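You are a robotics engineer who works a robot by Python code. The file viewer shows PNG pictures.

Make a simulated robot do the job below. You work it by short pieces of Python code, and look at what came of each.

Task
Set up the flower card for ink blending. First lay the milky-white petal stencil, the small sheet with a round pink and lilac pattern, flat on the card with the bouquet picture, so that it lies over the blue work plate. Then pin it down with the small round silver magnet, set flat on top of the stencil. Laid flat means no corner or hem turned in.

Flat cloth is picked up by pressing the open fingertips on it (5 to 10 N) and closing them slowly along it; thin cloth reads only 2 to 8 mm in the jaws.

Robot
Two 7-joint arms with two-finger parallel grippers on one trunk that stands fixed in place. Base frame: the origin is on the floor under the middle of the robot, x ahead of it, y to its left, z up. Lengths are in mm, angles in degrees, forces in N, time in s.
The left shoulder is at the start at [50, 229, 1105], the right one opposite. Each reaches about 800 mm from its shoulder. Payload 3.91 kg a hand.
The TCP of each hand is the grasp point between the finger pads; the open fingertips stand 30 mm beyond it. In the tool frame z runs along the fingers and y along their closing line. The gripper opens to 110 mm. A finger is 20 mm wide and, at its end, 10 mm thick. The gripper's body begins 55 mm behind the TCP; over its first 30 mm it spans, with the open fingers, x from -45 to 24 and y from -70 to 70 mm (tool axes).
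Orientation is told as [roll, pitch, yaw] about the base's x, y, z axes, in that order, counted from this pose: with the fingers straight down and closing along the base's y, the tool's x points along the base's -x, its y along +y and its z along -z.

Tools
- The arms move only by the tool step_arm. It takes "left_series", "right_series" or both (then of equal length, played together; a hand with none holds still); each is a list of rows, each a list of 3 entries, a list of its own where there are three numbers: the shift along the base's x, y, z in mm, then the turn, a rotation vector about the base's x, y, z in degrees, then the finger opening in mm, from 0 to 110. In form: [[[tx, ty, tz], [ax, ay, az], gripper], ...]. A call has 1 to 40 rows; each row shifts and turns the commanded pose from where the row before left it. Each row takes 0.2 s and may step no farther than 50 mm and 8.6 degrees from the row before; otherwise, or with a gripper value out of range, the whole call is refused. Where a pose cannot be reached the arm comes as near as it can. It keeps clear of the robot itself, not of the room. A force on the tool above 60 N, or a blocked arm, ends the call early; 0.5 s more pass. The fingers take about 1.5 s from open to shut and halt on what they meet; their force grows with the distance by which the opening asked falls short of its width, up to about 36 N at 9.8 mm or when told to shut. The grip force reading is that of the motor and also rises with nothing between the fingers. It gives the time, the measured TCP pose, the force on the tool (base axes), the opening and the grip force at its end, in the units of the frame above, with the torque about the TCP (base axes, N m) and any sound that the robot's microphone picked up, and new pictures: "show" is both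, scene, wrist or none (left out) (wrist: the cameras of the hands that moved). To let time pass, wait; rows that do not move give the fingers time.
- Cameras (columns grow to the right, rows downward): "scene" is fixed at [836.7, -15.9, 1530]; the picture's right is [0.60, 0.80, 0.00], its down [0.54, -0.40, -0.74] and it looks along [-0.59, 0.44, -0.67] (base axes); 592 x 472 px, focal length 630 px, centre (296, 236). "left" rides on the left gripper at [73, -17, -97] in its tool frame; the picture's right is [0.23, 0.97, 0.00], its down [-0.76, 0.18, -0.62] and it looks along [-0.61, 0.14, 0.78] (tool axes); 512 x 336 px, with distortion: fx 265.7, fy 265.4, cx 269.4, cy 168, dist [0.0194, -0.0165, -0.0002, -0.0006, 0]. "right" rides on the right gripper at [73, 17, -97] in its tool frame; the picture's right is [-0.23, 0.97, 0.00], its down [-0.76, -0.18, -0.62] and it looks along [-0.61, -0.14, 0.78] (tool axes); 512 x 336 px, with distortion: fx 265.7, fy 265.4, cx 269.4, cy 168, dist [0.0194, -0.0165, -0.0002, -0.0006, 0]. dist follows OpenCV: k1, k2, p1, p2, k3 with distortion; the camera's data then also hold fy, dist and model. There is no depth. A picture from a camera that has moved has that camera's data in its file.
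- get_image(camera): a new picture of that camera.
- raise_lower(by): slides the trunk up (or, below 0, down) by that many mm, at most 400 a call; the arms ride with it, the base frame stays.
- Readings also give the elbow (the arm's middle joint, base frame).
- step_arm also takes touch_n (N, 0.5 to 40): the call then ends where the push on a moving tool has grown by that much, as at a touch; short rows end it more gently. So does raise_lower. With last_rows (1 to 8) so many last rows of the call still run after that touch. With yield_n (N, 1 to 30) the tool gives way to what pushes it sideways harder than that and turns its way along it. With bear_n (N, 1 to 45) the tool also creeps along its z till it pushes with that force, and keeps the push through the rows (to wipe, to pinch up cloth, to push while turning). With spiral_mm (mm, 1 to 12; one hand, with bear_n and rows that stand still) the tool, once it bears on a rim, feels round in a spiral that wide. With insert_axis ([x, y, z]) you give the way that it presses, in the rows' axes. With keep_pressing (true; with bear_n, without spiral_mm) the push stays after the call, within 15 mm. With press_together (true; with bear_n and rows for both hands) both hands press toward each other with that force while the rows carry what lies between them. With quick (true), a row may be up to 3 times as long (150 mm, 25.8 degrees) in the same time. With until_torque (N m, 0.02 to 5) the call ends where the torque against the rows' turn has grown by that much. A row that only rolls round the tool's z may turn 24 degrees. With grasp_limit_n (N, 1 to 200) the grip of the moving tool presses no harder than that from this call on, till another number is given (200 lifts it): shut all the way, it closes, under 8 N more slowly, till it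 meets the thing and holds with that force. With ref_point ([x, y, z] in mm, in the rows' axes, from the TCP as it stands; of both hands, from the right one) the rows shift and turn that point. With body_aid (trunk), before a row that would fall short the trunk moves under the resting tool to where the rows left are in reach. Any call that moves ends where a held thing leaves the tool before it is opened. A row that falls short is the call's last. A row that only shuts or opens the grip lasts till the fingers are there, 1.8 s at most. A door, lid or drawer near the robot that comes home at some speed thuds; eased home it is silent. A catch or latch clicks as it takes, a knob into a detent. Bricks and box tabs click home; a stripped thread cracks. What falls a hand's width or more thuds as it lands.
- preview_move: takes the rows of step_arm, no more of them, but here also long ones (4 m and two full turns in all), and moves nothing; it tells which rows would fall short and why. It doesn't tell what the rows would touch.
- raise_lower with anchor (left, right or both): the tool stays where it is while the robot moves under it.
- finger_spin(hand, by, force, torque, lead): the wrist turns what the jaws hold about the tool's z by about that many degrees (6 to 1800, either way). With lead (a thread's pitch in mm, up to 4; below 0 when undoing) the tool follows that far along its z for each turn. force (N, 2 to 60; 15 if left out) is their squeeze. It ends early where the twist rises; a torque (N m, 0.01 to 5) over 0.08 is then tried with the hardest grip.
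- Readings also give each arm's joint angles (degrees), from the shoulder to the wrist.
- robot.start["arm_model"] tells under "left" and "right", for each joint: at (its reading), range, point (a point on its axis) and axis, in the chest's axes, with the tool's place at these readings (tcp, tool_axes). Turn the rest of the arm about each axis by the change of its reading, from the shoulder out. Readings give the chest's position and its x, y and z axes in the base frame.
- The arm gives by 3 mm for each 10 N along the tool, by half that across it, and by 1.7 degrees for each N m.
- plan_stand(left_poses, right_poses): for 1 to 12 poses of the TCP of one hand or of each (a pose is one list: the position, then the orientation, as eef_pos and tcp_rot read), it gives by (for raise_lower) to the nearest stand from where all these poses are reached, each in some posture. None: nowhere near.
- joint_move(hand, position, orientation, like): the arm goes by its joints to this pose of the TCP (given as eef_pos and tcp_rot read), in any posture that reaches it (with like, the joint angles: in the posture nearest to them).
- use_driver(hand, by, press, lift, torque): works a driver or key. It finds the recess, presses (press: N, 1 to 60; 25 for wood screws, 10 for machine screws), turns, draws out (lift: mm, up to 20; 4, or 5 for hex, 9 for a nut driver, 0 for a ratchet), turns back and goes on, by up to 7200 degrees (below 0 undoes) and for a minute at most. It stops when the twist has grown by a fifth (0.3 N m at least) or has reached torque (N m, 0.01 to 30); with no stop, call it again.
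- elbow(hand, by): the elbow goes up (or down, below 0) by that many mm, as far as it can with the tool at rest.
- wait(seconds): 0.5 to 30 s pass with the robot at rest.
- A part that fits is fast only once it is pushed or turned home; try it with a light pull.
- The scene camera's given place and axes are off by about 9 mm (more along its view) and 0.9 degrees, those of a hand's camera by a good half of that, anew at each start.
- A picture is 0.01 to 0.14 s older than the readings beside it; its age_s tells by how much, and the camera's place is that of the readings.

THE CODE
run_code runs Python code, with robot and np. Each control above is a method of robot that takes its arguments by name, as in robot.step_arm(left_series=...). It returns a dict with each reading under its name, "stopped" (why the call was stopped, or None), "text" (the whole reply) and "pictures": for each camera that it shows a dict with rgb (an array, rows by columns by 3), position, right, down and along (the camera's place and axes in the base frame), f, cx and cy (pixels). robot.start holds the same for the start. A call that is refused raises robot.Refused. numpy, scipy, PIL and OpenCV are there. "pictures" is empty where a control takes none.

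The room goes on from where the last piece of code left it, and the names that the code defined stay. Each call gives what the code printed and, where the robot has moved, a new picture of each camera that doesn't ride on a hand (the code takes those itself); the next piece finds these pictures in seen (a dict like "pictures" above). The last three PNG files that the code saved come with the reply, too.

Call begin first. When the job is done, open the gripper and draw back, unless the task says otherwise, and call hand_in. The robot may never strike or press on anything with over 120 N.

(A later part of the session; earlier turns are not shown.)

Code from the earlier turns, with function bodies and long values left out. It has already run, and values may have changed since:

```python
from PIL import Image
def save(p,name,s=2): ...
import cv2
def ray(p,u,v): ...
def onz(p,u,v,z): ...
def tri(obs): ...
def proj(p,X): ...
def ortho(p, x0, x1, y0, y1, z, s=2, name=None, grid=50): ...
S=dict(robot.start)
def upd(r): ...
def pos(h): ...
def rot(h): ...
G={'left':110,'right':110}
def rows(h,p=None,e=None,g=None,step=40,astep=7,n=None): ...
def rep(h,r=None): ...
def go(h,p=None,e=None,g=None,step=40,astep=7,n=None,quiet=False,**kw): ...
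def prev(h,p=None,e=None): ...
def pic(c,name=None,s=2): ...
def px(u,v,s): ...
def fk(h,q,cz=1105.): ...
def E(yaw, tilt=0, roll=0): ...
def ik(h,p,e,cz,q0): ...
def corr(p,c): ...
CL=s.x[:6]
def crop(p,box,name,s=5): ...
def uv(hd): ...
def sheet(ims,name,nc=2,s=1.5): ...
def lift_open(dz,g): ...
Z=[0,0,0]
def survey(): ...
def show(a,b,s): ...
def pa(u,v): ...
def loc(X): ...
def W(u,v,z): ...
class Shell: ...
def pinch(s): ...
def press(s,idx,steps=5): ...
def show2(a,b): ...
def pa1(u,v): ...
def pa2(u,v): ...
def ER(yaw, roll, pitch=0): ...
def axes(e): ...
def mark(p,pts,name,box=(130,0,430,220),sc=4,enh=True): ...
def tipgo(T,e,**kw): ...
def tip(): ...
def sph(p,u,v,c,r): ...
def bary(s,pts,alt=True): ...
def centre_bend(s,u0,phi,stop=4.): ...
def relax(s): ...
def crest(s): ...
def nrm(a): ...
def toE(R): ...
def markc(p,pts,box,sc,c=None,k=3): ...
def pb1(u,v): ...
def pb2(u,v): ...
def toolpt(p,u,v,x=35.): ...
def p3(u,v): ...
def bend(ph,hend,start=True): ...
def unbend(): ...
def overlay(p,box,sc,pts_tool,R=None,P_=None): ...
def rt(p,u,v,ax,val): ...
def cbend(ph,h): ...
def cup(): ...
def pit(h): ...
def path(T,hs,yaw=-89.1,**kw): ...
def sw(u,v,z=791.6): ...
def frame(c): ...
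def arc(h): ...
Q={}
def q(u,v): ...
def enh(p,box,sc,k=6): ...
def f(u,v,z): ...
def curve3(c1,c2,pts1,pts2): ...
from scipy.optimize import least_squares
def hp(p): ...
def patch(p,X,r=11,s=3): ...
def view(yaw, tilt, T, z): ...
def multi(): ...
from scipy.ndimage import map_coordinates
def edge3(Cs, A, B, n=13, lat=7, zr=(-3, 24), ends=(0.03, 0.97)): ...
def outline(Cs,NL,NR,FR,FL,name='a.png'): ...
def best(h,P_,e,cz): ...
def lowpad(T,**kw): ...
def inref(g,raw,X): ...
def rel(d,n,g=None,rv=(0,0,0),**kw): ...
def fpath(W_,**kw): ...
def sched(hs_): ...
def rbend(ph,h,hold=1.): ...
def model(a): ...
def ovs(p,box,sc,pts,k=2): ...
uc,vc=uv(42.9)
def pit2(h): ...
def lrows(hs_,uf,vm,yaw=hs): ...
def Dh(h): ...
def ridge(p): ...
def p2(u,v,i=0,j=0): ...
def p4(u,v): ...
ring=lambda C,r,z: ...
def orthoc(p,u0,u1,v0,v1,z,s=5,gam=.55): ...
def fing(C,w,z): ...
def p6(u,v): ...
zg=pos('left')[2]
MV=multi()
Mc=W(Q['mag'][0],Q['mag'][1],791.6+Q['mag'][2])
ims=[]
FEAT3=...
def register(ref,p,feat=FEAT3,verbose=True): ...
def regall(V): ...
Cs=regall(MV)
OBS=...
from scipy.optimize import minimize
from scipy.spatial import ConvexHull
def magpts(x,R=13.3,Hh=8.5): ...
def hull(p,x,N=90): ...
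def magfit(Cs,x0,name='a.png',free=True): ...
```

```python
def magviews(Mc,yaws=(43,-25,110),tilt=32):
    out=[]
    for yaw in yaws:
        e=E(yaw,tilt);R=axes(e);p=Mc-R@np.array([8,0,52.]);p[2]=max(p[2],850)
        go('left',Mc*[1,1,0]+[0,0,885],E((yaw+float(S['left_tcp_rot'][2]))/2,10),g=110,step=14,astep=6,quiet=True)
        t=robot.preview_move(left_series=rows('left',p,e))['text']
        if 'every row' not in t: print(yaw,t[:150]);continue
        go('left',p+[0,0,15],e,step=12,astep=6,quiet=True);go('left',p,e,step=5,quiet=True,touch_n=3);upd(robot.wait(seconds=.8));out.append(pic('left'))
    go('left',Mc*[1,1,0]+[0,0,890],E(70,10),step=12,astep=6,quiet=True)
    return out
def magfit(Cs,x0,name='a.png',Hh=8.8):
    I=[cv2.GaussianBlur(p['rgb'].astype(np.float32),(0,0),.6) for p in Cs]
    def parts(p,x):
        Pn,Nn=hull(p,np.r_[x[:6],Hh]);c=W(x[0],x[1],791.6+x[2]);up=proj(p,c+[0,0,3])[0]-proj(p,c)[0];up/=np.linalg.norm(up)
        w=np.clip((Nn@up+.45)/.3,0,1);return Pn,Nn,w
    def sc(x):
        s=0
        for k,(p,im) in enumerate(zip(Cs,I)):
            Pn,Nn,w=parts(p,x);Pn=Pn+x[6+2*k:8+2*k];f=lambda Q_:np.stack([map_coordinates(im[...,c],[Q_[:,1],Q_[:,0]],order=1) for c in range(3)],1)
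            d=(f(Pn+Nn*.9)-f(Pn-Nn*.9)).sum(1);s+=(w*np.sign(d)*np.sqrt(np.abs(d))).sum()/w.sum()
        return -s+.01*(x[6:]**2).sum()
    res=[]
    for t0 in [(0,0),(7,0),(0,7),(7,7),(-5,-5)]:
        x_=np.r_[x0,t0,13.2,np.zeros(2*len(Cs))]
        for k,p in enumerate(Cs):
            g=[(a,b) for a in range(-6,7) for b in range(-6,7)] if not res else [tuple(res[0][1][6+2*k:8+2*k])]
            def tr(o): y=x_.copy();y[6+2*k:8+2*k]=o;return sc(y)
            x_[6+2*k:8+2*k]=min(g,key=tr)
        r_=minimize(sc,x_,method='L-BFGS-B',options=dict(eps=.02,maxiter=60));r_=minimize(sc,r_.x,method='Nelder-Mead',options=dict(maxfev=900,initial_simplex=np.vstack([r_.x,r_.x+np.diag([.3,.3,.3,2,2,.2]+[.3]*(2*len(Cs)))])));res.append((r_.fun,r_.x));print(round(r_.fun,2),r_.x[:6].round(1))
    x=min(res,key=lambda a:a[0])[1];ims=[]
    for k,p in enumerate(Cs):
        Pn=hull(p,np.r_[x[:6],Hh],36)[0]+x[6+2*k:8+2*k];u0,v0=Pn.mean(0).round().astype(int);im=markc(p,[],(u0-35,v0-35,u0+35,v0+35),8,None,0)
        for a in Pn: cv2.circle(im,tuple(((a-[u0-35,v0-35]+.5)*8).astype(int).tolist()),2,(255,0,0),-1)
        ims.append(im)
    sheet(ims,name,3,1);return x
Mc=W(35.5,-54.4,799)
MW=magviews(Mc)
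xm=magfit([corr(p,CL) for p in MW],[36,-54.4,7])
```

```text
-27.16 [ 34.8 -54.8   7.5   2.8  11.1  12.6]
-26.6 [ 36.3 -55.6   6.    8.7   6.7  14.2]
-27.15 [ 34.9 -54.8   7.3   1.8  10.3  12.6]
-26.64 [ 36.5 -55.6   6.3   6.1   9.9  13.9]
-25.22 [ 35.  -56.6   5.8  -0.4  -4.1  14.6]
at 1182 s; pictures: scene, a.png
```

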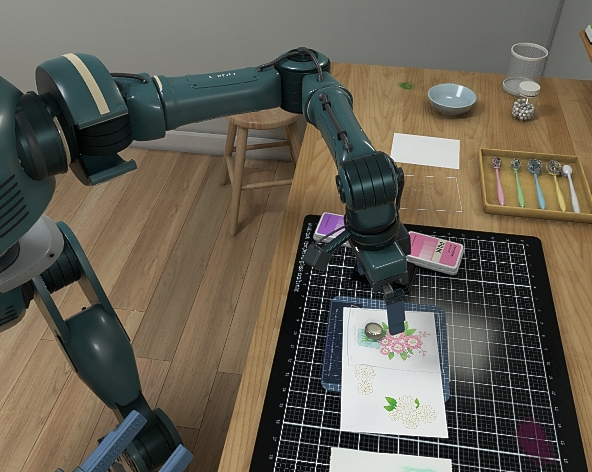

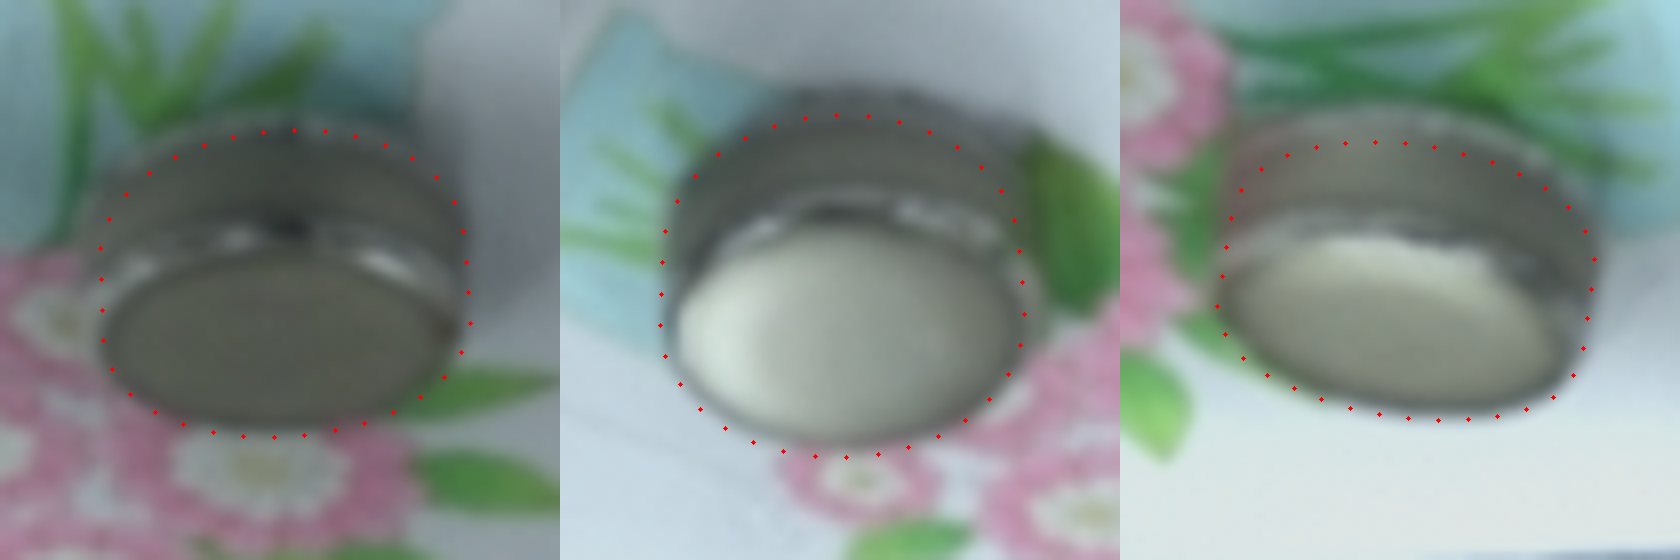

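```python
Mc=W(35.3,-54.7,799)
go('left',Mc*[1,1,0]+[0,0,860],E(47,0),g=42,step=10,astep=5);upd(robot.wait(seconds=1))
go('left',Mc*[1,1,0]+[0,0,838],step=3);upd(robot.wait(seconds=.7));M1=pic('left')
go('left',Mc*[1,1,0]+[0,0,828],step=.7,touch_n=1.6);upd(robot.wait(seconds=1.5));M2=pic('left');print(loc(tip()),S['left_mean force'])
im=np.hstack([markc(p,ring(Mc,13.3,802.5),(200,50,350,190),5,CL,0) for p in (M1,M2)]);Image.fromarray(im).save('a.png')
```

```text
left t 1183.5 pos [423.2, 446.5, 858.6] rot [0.2, 0.2, 46.9] F [0.4, 0.2, 0.4] T [-0.01, 0.01, 0.01] w 90.9 ff 0.1 stop None
left t 1186.7 pos [426.0, 447.1, 839.4] rot [0.2, 0.2, 47.4] F [-0.7, 0.5, -0.5] T [-0.02, 0.04, -0.01] w 43.1 ff 0.0 stop None
left t 1191.0 pos [424.3, 444.6, 827.4] rot [0.1, 0.2, 47.4] F [0.7, 0.7, -0.2] T [-0.01, 0.0, 0.0] w 43.1 ff 0.1 stop None
[ 34.12 -55.38   5.8 ] [0.01, -0.08, 0.04]
at 1192 s; pictures: scene, a.png
```

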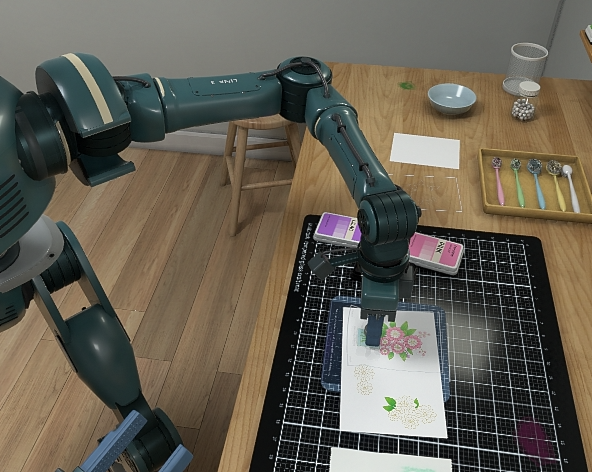

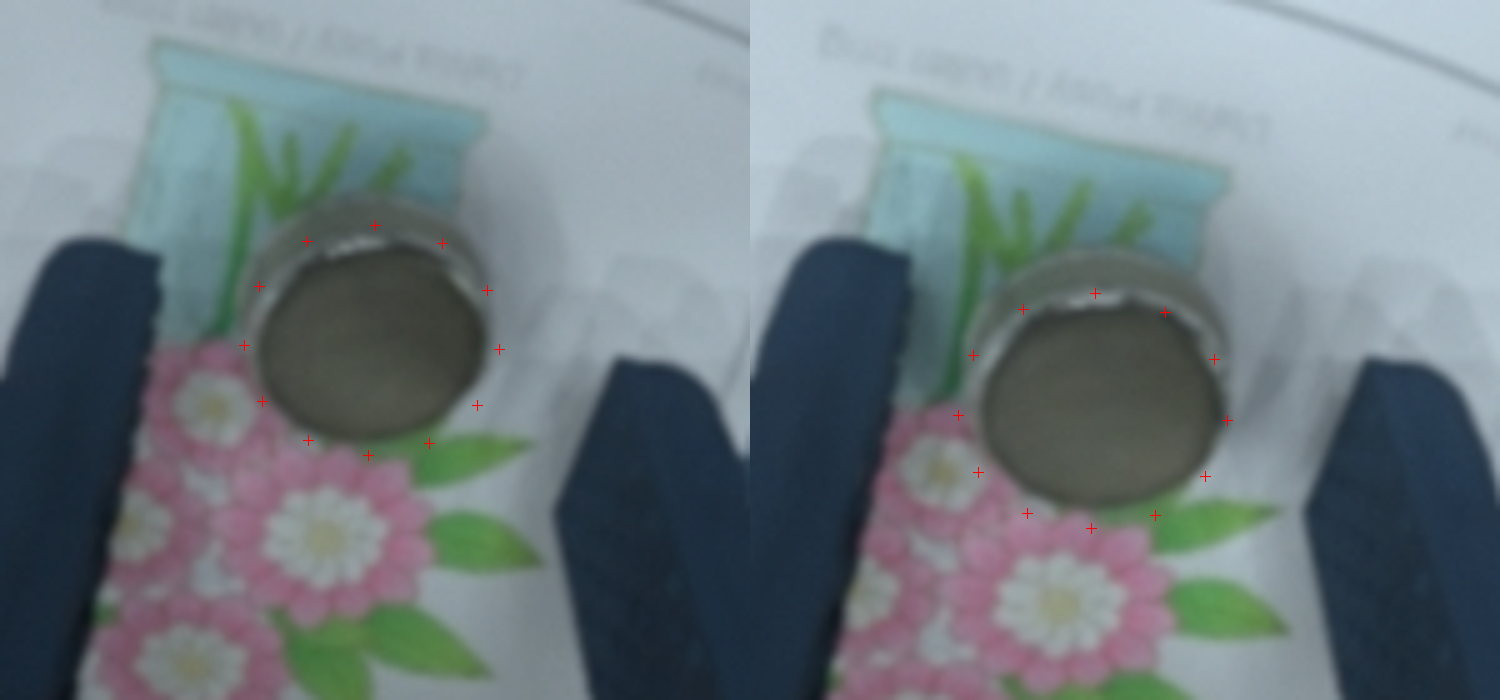

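```python
r=upd(robot.step_arm(left_series=[[Z,Z,w] for w in (38,34,31,28,25,22,18,14,14,14,14)],grasp_limit_n=10));G['left']=14;rep('left')
M3=pic('left')
rel(np.array([0,0,10.]),8);rel(np.array([0,0,35.]),7);upd(robot.wait(seconds=2));print(S['left_mean force']);M4=pic('left');s1=pic('scene')
Image.fromarray(np.hstack([markc(p,[],(200,50,350,190),5,CL,0) for p in (M3,M4)])).save('a.png')
```

```text
left t 1194.8 pos [424.1, 444.7, 827.4] rot [0.1, 0.2, 47.4] F [0.2, 0.3, 0.5] T [-0.04, -0.03, 0.0] w 26.2 ff 9.8 stop None
left t 1197.0 pos [423.7, 443.8, 837.3] rot [0.1, 0.2, 47.4] F [0.1, 0.0, -0.1] T [-0.03, -0.03, -0.01] w 26.3 ff 9.7 stop None
left t 1198.6 pos [423.3, 444.3, 870.5] rot [0.2, 0.2, 47.4] F [-0.4, -0.1, -0.7] T [0.0, -0.01, -0.01] w 26.3 ff 9.7 stop None
[-0.03, 0.17, -0.11]
at 1201 s; pictures: scene, a.png
```

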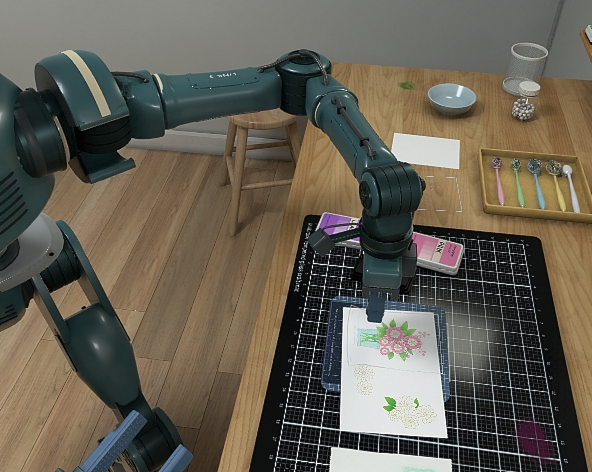

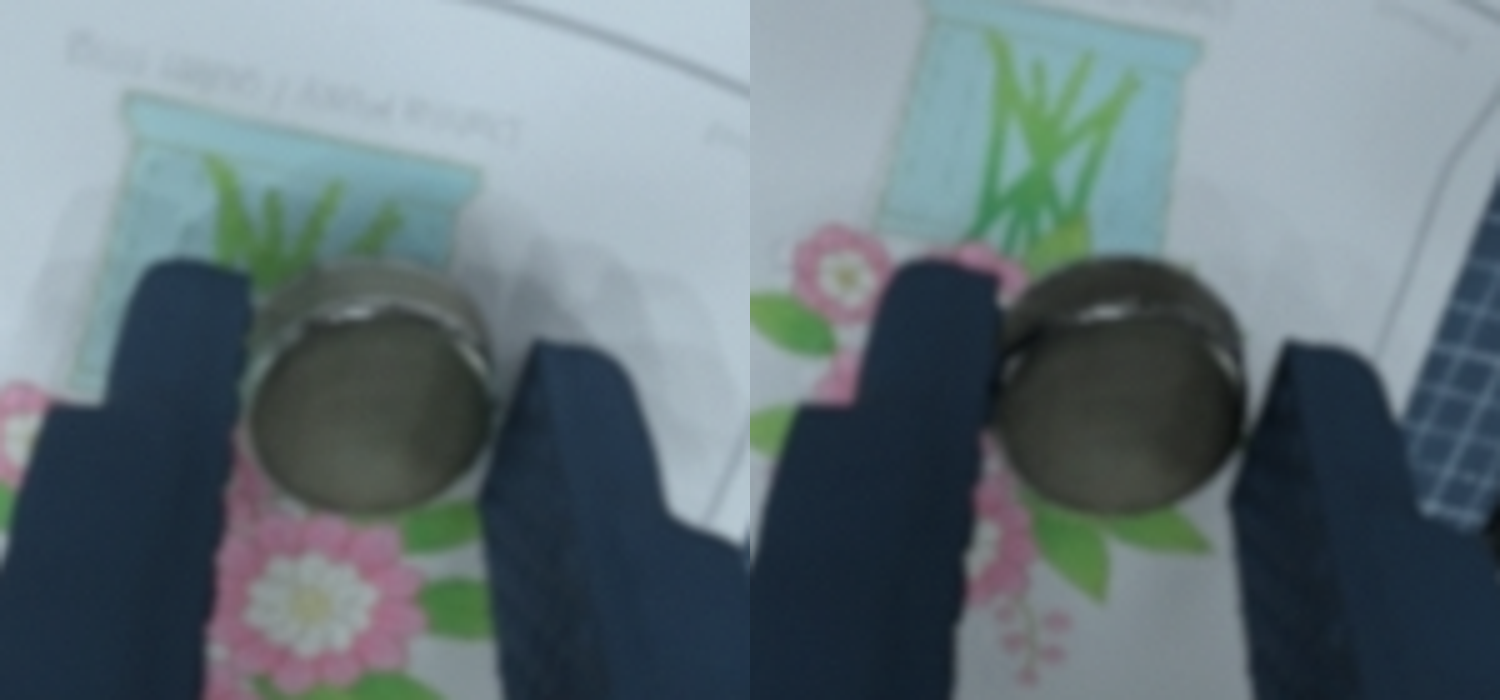

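```python
PK=np.array([480,630,0.])
go('left',PK+[0,0,872],E(46,0),step=14)
go('left',PK+[0,0,828],step=4)
r=upd(robot.step_arm(left_series=[[[0,0,-.3],Z,14]]*40,touch_n=1.5));rep('left')
r=upd(robot.step_arm(left_series=[[Z,Z,w] for w in (22,27,32,38,42,42)]));G['left']=42;rep('left');Mp=tip();N4=pic('left')
rel(np.array([0,0,12.]),6);rel(np.array([0,0,35.]),5);N5=pic('left')
Image.fromarray(np.hstack([markc(p,[],(200,30,350,190),5,CL,0) for p in (N4,N5)])).save('b.png')
go('left',W(-10,-64,885),E(43,10),g=110,step=14,astep=6,quiet=True);upd(robot.wait(seconds=1))
MV=multi();Cs=regall(MV)
Es=outline(Cs,(-3,-18),(6,-120.5),(138,-110),(130,-4),'a.png')
```

```text
left t 1203.9 pos [479.7, 632.2, 873.7] rot [0.1, -0.3, 45.7] F [0.4, -0.1, -0.2] T [0.01, 0.02, 0.0] w 26.3 ff 9.2 stop None
left t 1206.5 pos [481.0, 628.9, 827.6] rot [0.2, -0.3, 45.8] F [-0.6, -0.8, -0.3] T [0.02, -0.01, 0.0] w 26.3 ff 9.7 stop None
left t 1210.8 pos [481.0, 628.0, 823.2] rot [0.2, -0.3, 45.7] F [0.3, -0.6, -0.2] T [0.0, 0.0, 0.01] w 26.2 ff 10.5 stop stopped in row 19 (left hand): the force on the tool changed by as much as was asked; the commanded pose now lies on the row's line, as far along as the tool got
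left t 1212.1 pos [480.9, 628.1, 823.2] rot [0.2, -0.3, 45.7] F [-0.2, 0.1, -0.1] T [0.01, 0.01, 0.02] w 42.5 ff 0.1 stop None
left t 1213.6 pos [480.5, 628.9, 833.0] rot [0.2, -0.3, 45.7] F [-0.1, 0.2, -0.7] T [-0.04, 0.0, 0.0] w 42.5 ff 0.1 stop None
left t 1214.9 pos [481.2, 629.4, 870.8] rot [0.2, -0.3, 45.8] F [-0.2, 0.1, 0.3] T [0.01, -0.04, 0.02] w 42.5 ff 0.0 stop None
reg 12 [-0.61  0.94 -1.85 -0.26  0.19  0.01] 0.12 0.5
reg 9 [-3.13 -0.82 -1.   -0.37  0.49  0.22] 0.11 0.58
reg 10 [-1.11  0.49  0.   -0.16  0.25  0.05] 0.09 0.31
front [ -4. -21.] [   5. -118.] z [12.5, 10.0, 8.5, 7.5, 7.0, 7.0, 7.5, 7.5, 7.5, 6.5, 5.0, 3.5, 2.0]
right [  10. -120.] [ 134. -110.] z [5.5, 4.5, 5.0, 5.0, 4.0, 3.0, 2.0, 2.0, 1.5, 1.5, 1.0, 1.0, -0.5]
left [  1. -17.] [126.  -5.] z [12.0, 8.5, 6.5, 6.0, 5.5, 5.0, 4.5, 4.5, 4.5, 5.0, 5.0, 8.0, 8.0]
far [126.  -7.] [ 137. -107.] z [-0.5, -0.5, 0.0, 0.5, 0.5, 0.5, 0.0, 1.0, 0.5, 0.5, 1.0, 1.0, 1.0]
at 1235 s; pictures: scene, b.png, a.png
```

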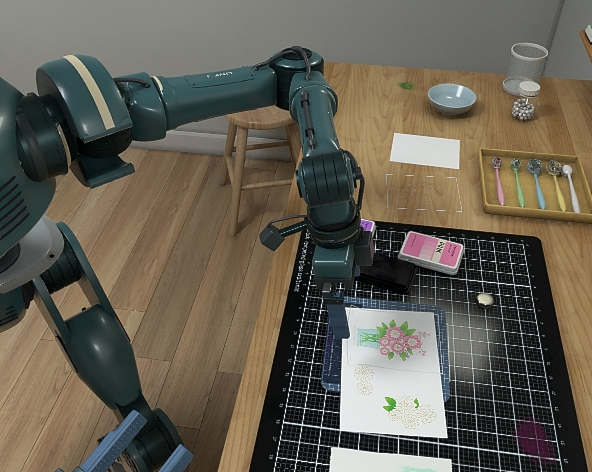

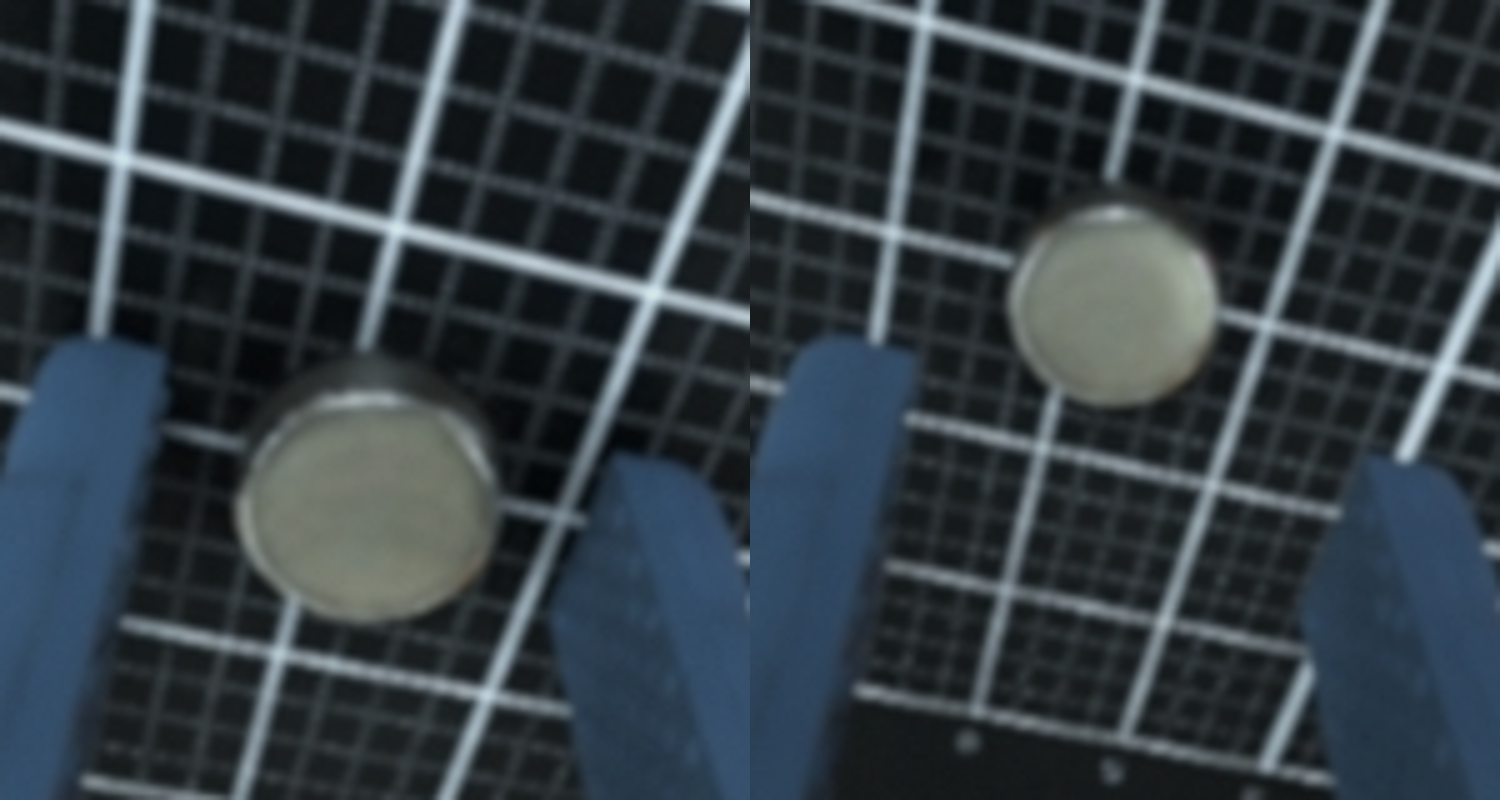

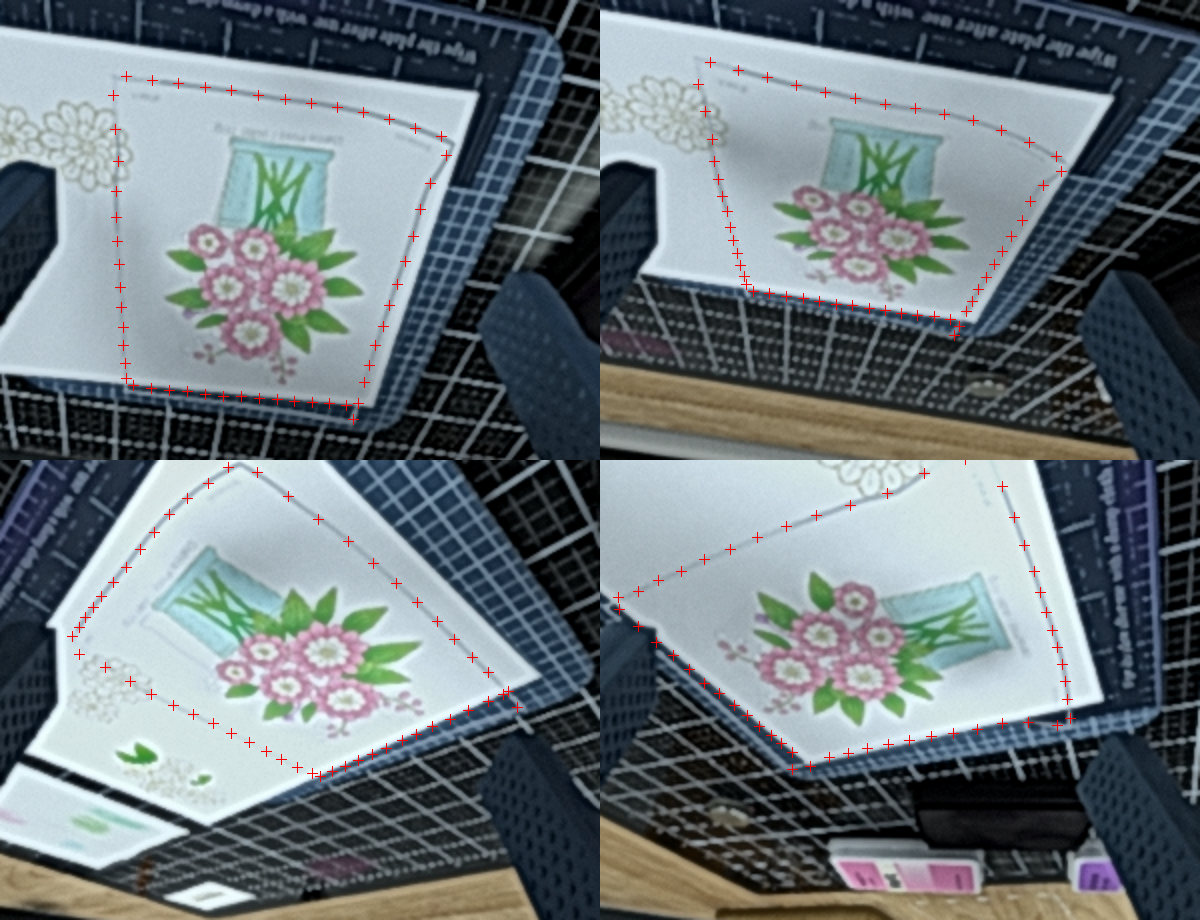

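```python
def grab(Mxy,z,yaw=46):
    go('left',[Mxy[0],Mxy[1],875],E(yaw,0),g=42,step=14,astep=5,quiet=True);upd(robot.wait(seconds=1.5))
    go('left',[Mxy[0],Mxy[1],z+10],step=5,quiet=True);go('left',[Mxy[0],Mxy[1],z],step=.8,touch_n=1.6,quiet=True)
    go('left',[Mxy[0],Mxy[1],z],n=2,quiet=True);a=pic('left');zg=pos('left')[2]
    upd(robot.step_arm(left_series=[[Z,Z,w] for w in (38,34,31,28,25,22,18,14,14,14,14)],grasp_limit_n=10));G['left']=14;rep('left')
    rel(np.array([0,0,10.]),8);rel(np.array([0,0,35.]),7);return zg,a,pic('left')
def lower(TG,z0,zmin,yaw=47):
    go('left',TG+[0,0,868],E(yaw,0),step=12,astep=5,quiet=True);go('left',TG+[0,0,839],step=3,quiet=True)
    upd(robot.wait(seconds=8));Fb=S['left_mean force'][2];print('free',Fb)
    go('left',TG+[0,0,z0],step=.7,touch_n=1.6,quiet=True)
    for i in range(8):
        upd(robot.wait(seconds=6));f_=S['left_mean force'][2]-Fb;print(loc(pos('left')).round(1),'bottom over card',round(pos('left')[2]-zg-5.1,1),'support',round(f_,2))
        if f_>.25 or pos('left')[2]<zmin: break
        upd(robot.step_arm(left_series=[[[0,0,-.25],Z,14]]*4,touch_n=1.6))
    return pic('left')
zg,a,b=grab(Mp[:2],820);print(zg)
N3=lower(W(62,-37,0),zg+5.1+5.5,zg+5.1+2.3)
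Image.fromarray(np.hstack([markc(p,[],(200,50,350,190),4,CL,0) for p in (a,b)]+[np.array(enh(N3,(170,0,390,187),3,4))[:560]])).save('a.png')
```

```text
left t 1249.9 pos [481.0, 627.5, 819.6] rot [0.2, 0.4, 46.1] F [0.0, -0.3, 0.9] T [0.02, 0.0, -0.02] w 26.1 ff 7.4 stop None
left t 1251.8 pos [480.4, 628.2, 829.6] rot [0.2, 0.3, 46.1] F [0.3, 0.5, 0.1] T [0.0, -0.02, -0.01] w 26.1 ff 8.2 stop None
left t 1253.5 pos [481.0, 627.3, 863.0] rot [0.3, 0.3, 46.0] F [0.3, 0.0, -0.4] T [0.01, 0.01, 0.0] w 26.1 ff 7.5 stop None
819.3
free -0.22
[ 65.4 -39.1  36.6] bottom over card 3.8 support -0.03
[ 63.6 -37.6  37.4] bottom over card 4.6 support -0.04
[ 62.4 -37.3  35.3] bottom over card 2.5 support -0.08
[ 64.8 -37.5  35. ] bottom over card 2.2 support -0.1
at 1298 s; pictures: scene, a.png
```

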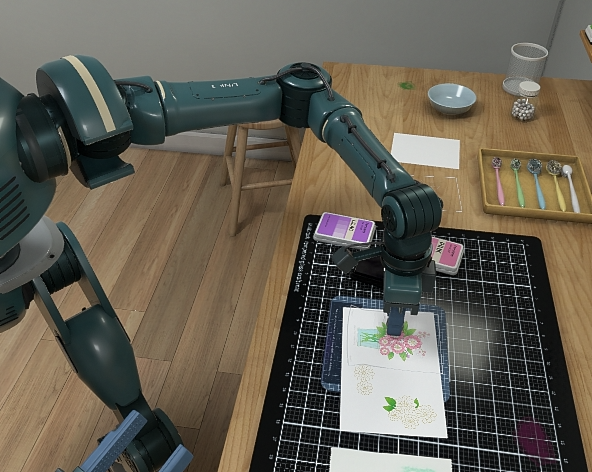

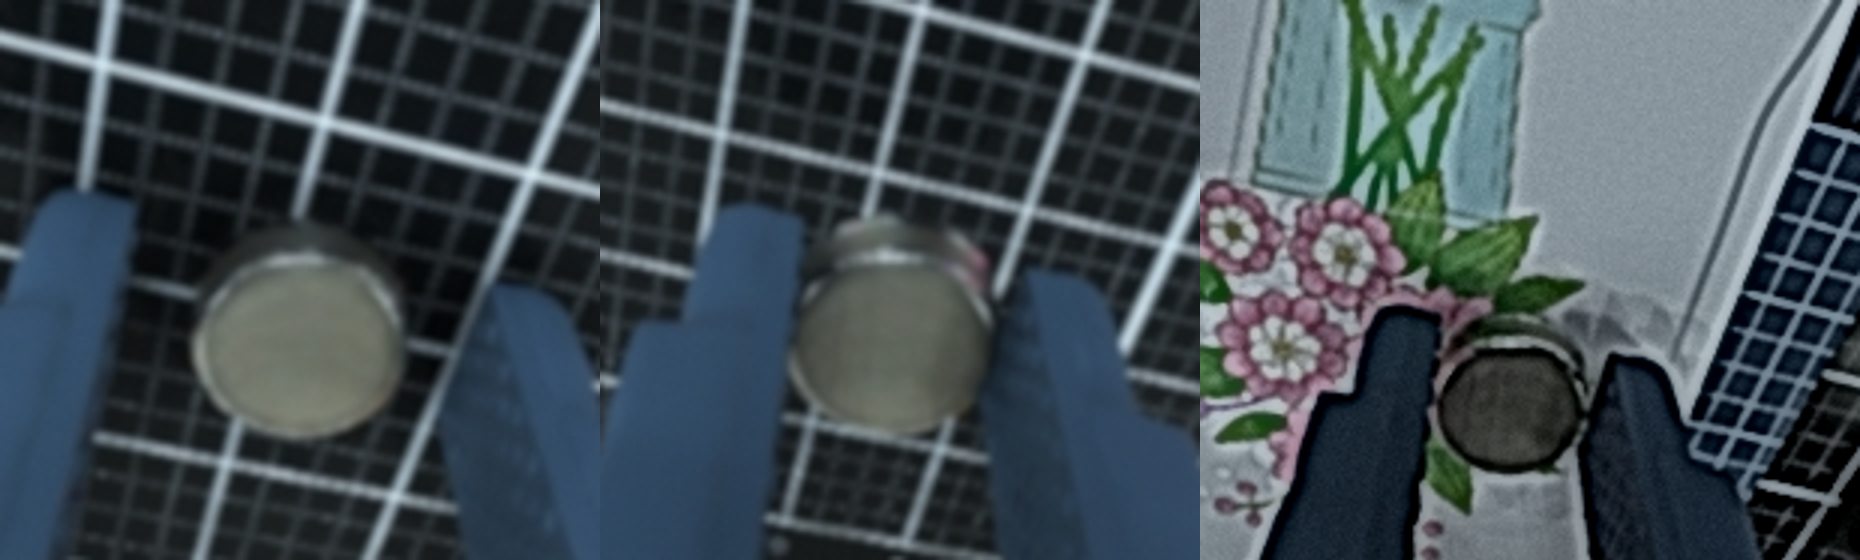

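```python
Fb=-.27
for i in range(6):
    upd(robot.step_arm(left_series=[[[0,0,-.2],Z,14]]*3,touch_n=1.6))
    upd(robot.wait(seconds=6));f_=S['left_mean force'][2]-Fb;print(loc(pos('left')).round(1),'bottom over card',round(pos('left')[2]-zg-5.1,1),'support',round(f_,2))
    if f_>.16 or pos('left')[2]<824.3: break
N3=pic('left');Image.fromarray(np.array(enh(N3,(130,0,410,200),4,4))).save('a.png')
```

```text
[ 64.8 -37.5  35. ] bottom over card 2.2 support -0.06
[ 64.7 -37.7  33.7] bottom over card 0.9 support -0.02
[ 64.7 -37.7  33.7] bottom over card 0.9 support 0.08
[ 64.3 -38.   33.8] bottom over card 1.0 support 0.2
at 1325 s; pictures: scene, a.png
```

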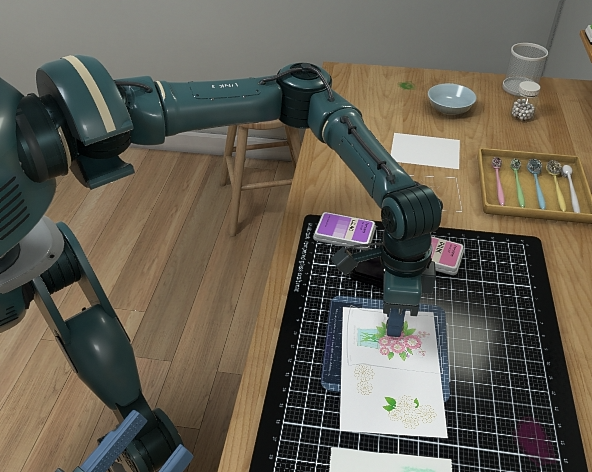

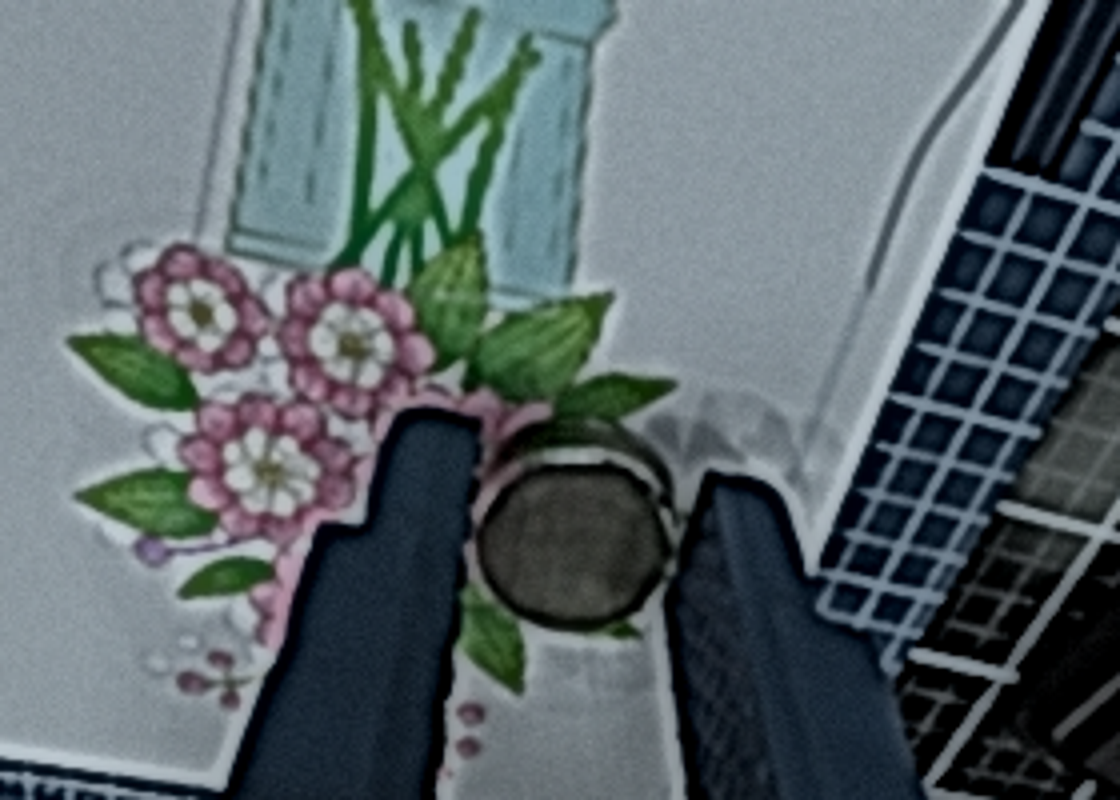

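```python
ims=[]
r=upd(robot.step_arm(left_series=[[Z,Z,w] for w in (18,21,24)],grasp_limit_n=3));G['left']=24;rep('left');ims.append(pic('left'))
r=upd(robot.step_arm(left_series=[[Z,Z,w] for w in (27,31,31)]));G['left']=31;rep('left');ims.append(pic('left'))
for t in (1,3):
    r=upd(robot.wait(seconds=t));ims.append(pic('left'));print(S['left_mean force'],S['left_width'])
r=upd(robot.step_arm(left_series=[[Z,Z,w] for w in (35,39,42,42,42)]));G['left']=42;ims.append(pic('left'))
rel(np.array([0,0,14.]),10);ims.append(pic('left'));rel(np.array([0,0,35.]),7)
sheet([markc(p,[],(215,70,335,180),5,CL,1) for p in ims],'a.png',3,1)
```

```text
left t 1326.2 pos [434.3, 477.9, 825.4] rot [-0.2, -0.1, 47.1] F [-0.2, 0.0, 0.2] T [0.0, 0.02, 0.01] w 26.3 ff 4.9 stop None
left t 1327.4 pos [434.3, 477.9, 825.4] rot [-0.2, -0.1, 47.1] F [0.0, -0.1, -0.8] T [-0.02, -0.05, 0.01] w 29.5 ff 0.0 stop None
[-0.33, -0.15, 0.18] 30.1
[0.13, -0.04, 0.18] 31.3
left t 1335.1 pos [434.6, 477.3, 838.0] rot [-0.2, -0.2, 47.1] F [0.4, -0.3, 1.0] T [0.02, 0.01, 0.01] w 41.9 ff 0.0 stop None
left t 1336.9 pos [432.9, 477.8, 871.7] rot [-0.2, -0.1, 47.1] F [0.6, -0.2, 0.2] T [-0.02, 0.01, 0.05] w 41.9 ff 0.0 stop None
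at 1337 s; pictures: scene, a.png
```

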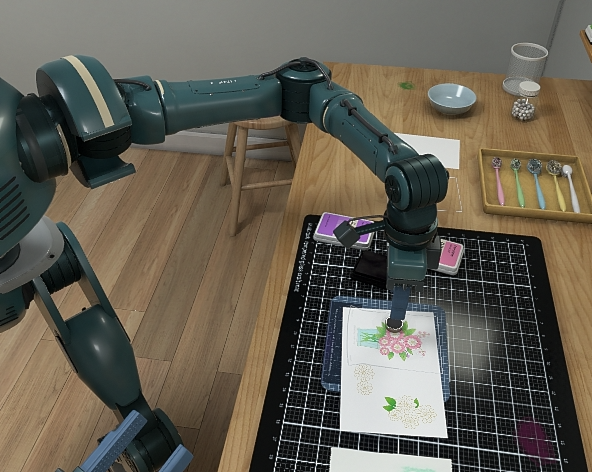

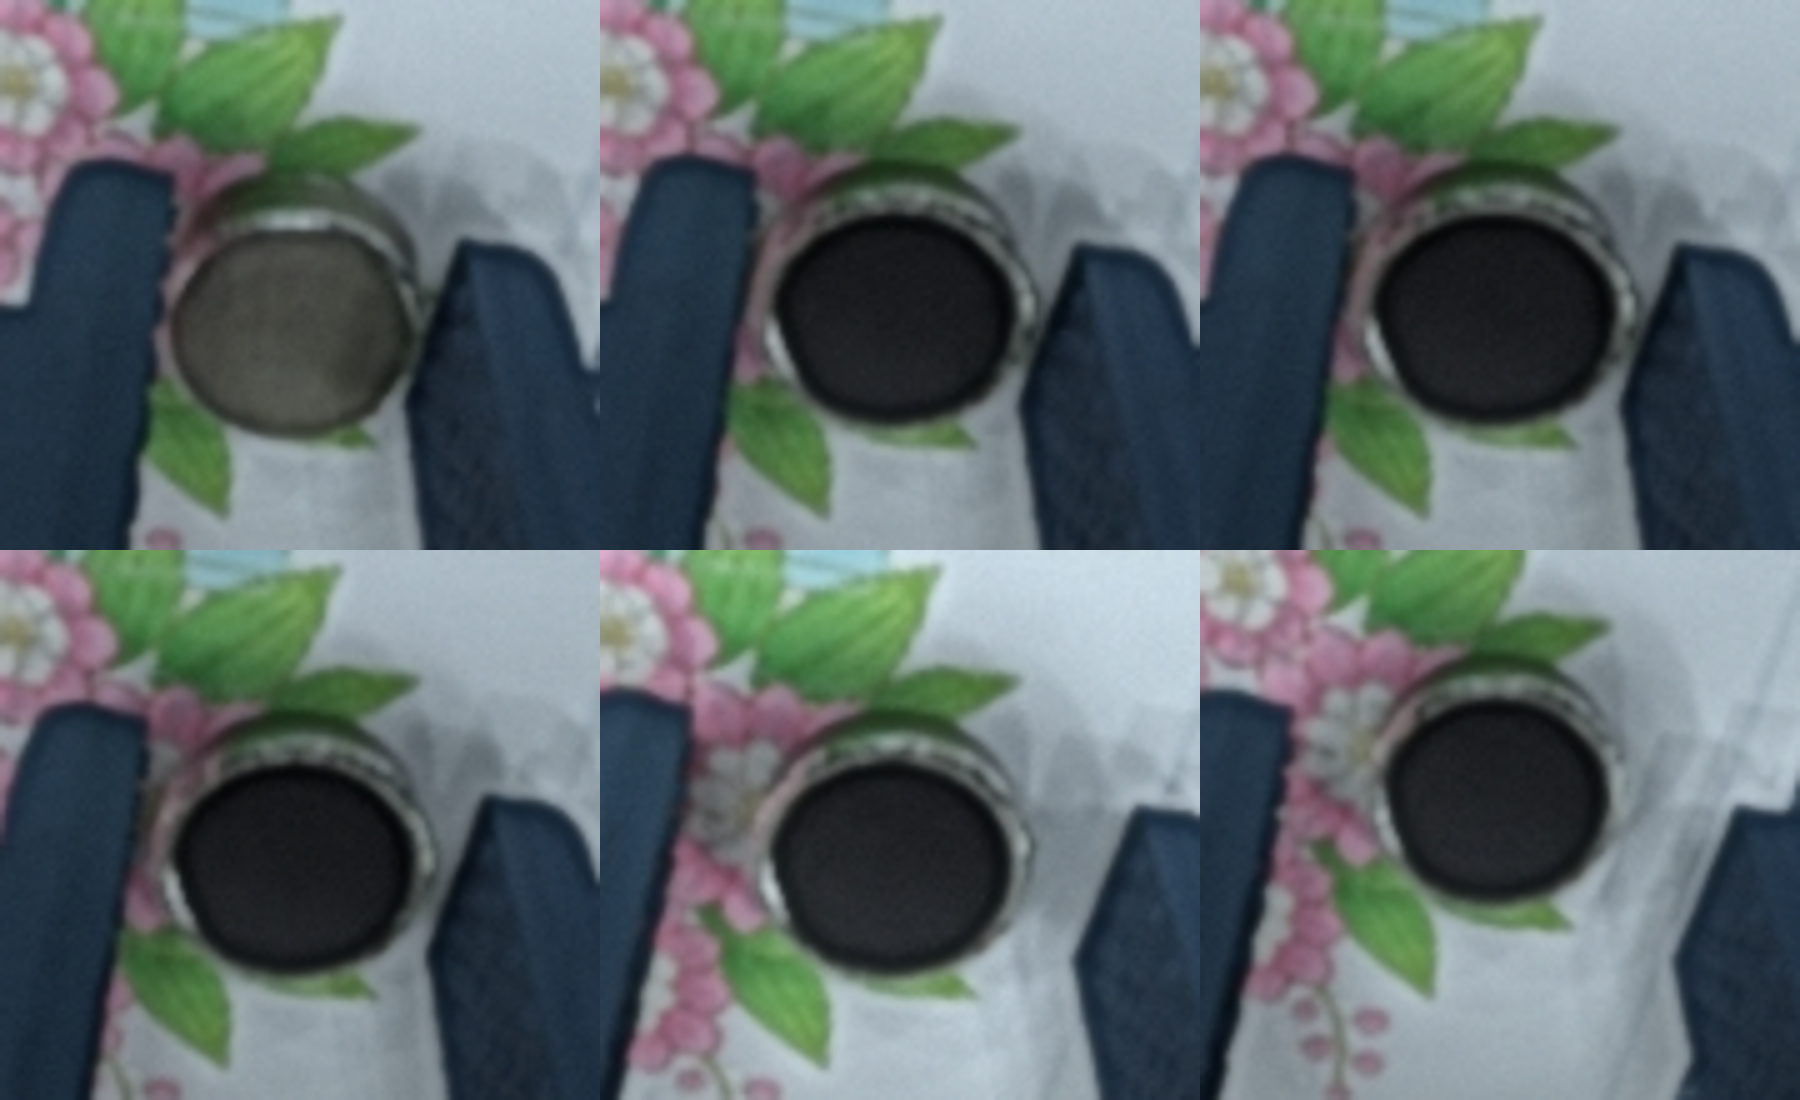

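```python
go('left',W(-10,-64,885),E(43,10),g=110,step=14,astep=6,quiet=True);upd(robot.wait(seconds=1))
MV=multi()
FEAT3[:]=[(-26,-20,790.5),(-26,-45,790.5),(-26,-70,790.5),(-24,-95,790.5),(-22,-120,790.5),(28,-52,791.6),(85,-78,791.6),(65,-88,791.6),(108,-62,791.6),(42,-66,791.6),(30,-142,791.6),(118,-45,791.6),(116,-80,791.6),(-14,-8,791.),(122,4,791.),(24,-80,791.6)]
Cs=regall(MV)
Es=outline(Cs,(-3,-18),(6,-120.5),(138,-110),(130,-4),'b.png')
Mc=W(63,-37.5,798);ims=[]
for p in Cs:
    u0,v0=proj(p,Mc)[0].round().astype(int);bx=(u0-32,v0-32,u0+32,v0+32)
    ims.append(markc(p,ring(Mc,12,802),bx,8,None,0))
sheet(ims,'a.png',2,1)
```

```text
reg 12 [-1.53  0.79  0.46 -0.09  0.11 -0.1 ] 0.17 1.04
reg 9 [-1.54 -0.39  0.36 -0.31 -0.03 -0.16] 0.26 1.69
reg 10 [-1.43  1.61  3.18  0.15  0.01 -0.09] 0.21 1.16
front [ -4. -21.] [   5. -118.] z [10.5, 8.5, 8.0, 7.5, 7.5, 7.5, 8.5, 8.0, 8.0, 7.0, 5.5, 3.0, 2.0]
right [  10. -119.] [ 134. -111.] z [3.5, 4.5, 6.5, 6.0, 5.5, 4.5, 4.0, 3.0, 2.0, 2.0, 1.5, 1.0, 2.0]
left [  1. -17.] [126.  -5.] z [10.0, 6.5, 3.5, 2.0, 1.5, 0.0, -1.0, -1.0, 0.0, 0.0, 0.0, -0.5, 2.0]
far [124.  -8.] [ 134. -107.] z [-0.5, 0.0, 0.0, 0.5, 1.0, 1.0, 0.5, 1.5, 1.0, 1.5, 1.0, 1.0, 0.5]
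at 1354 s; pictures: scene, b.png, a.png
```

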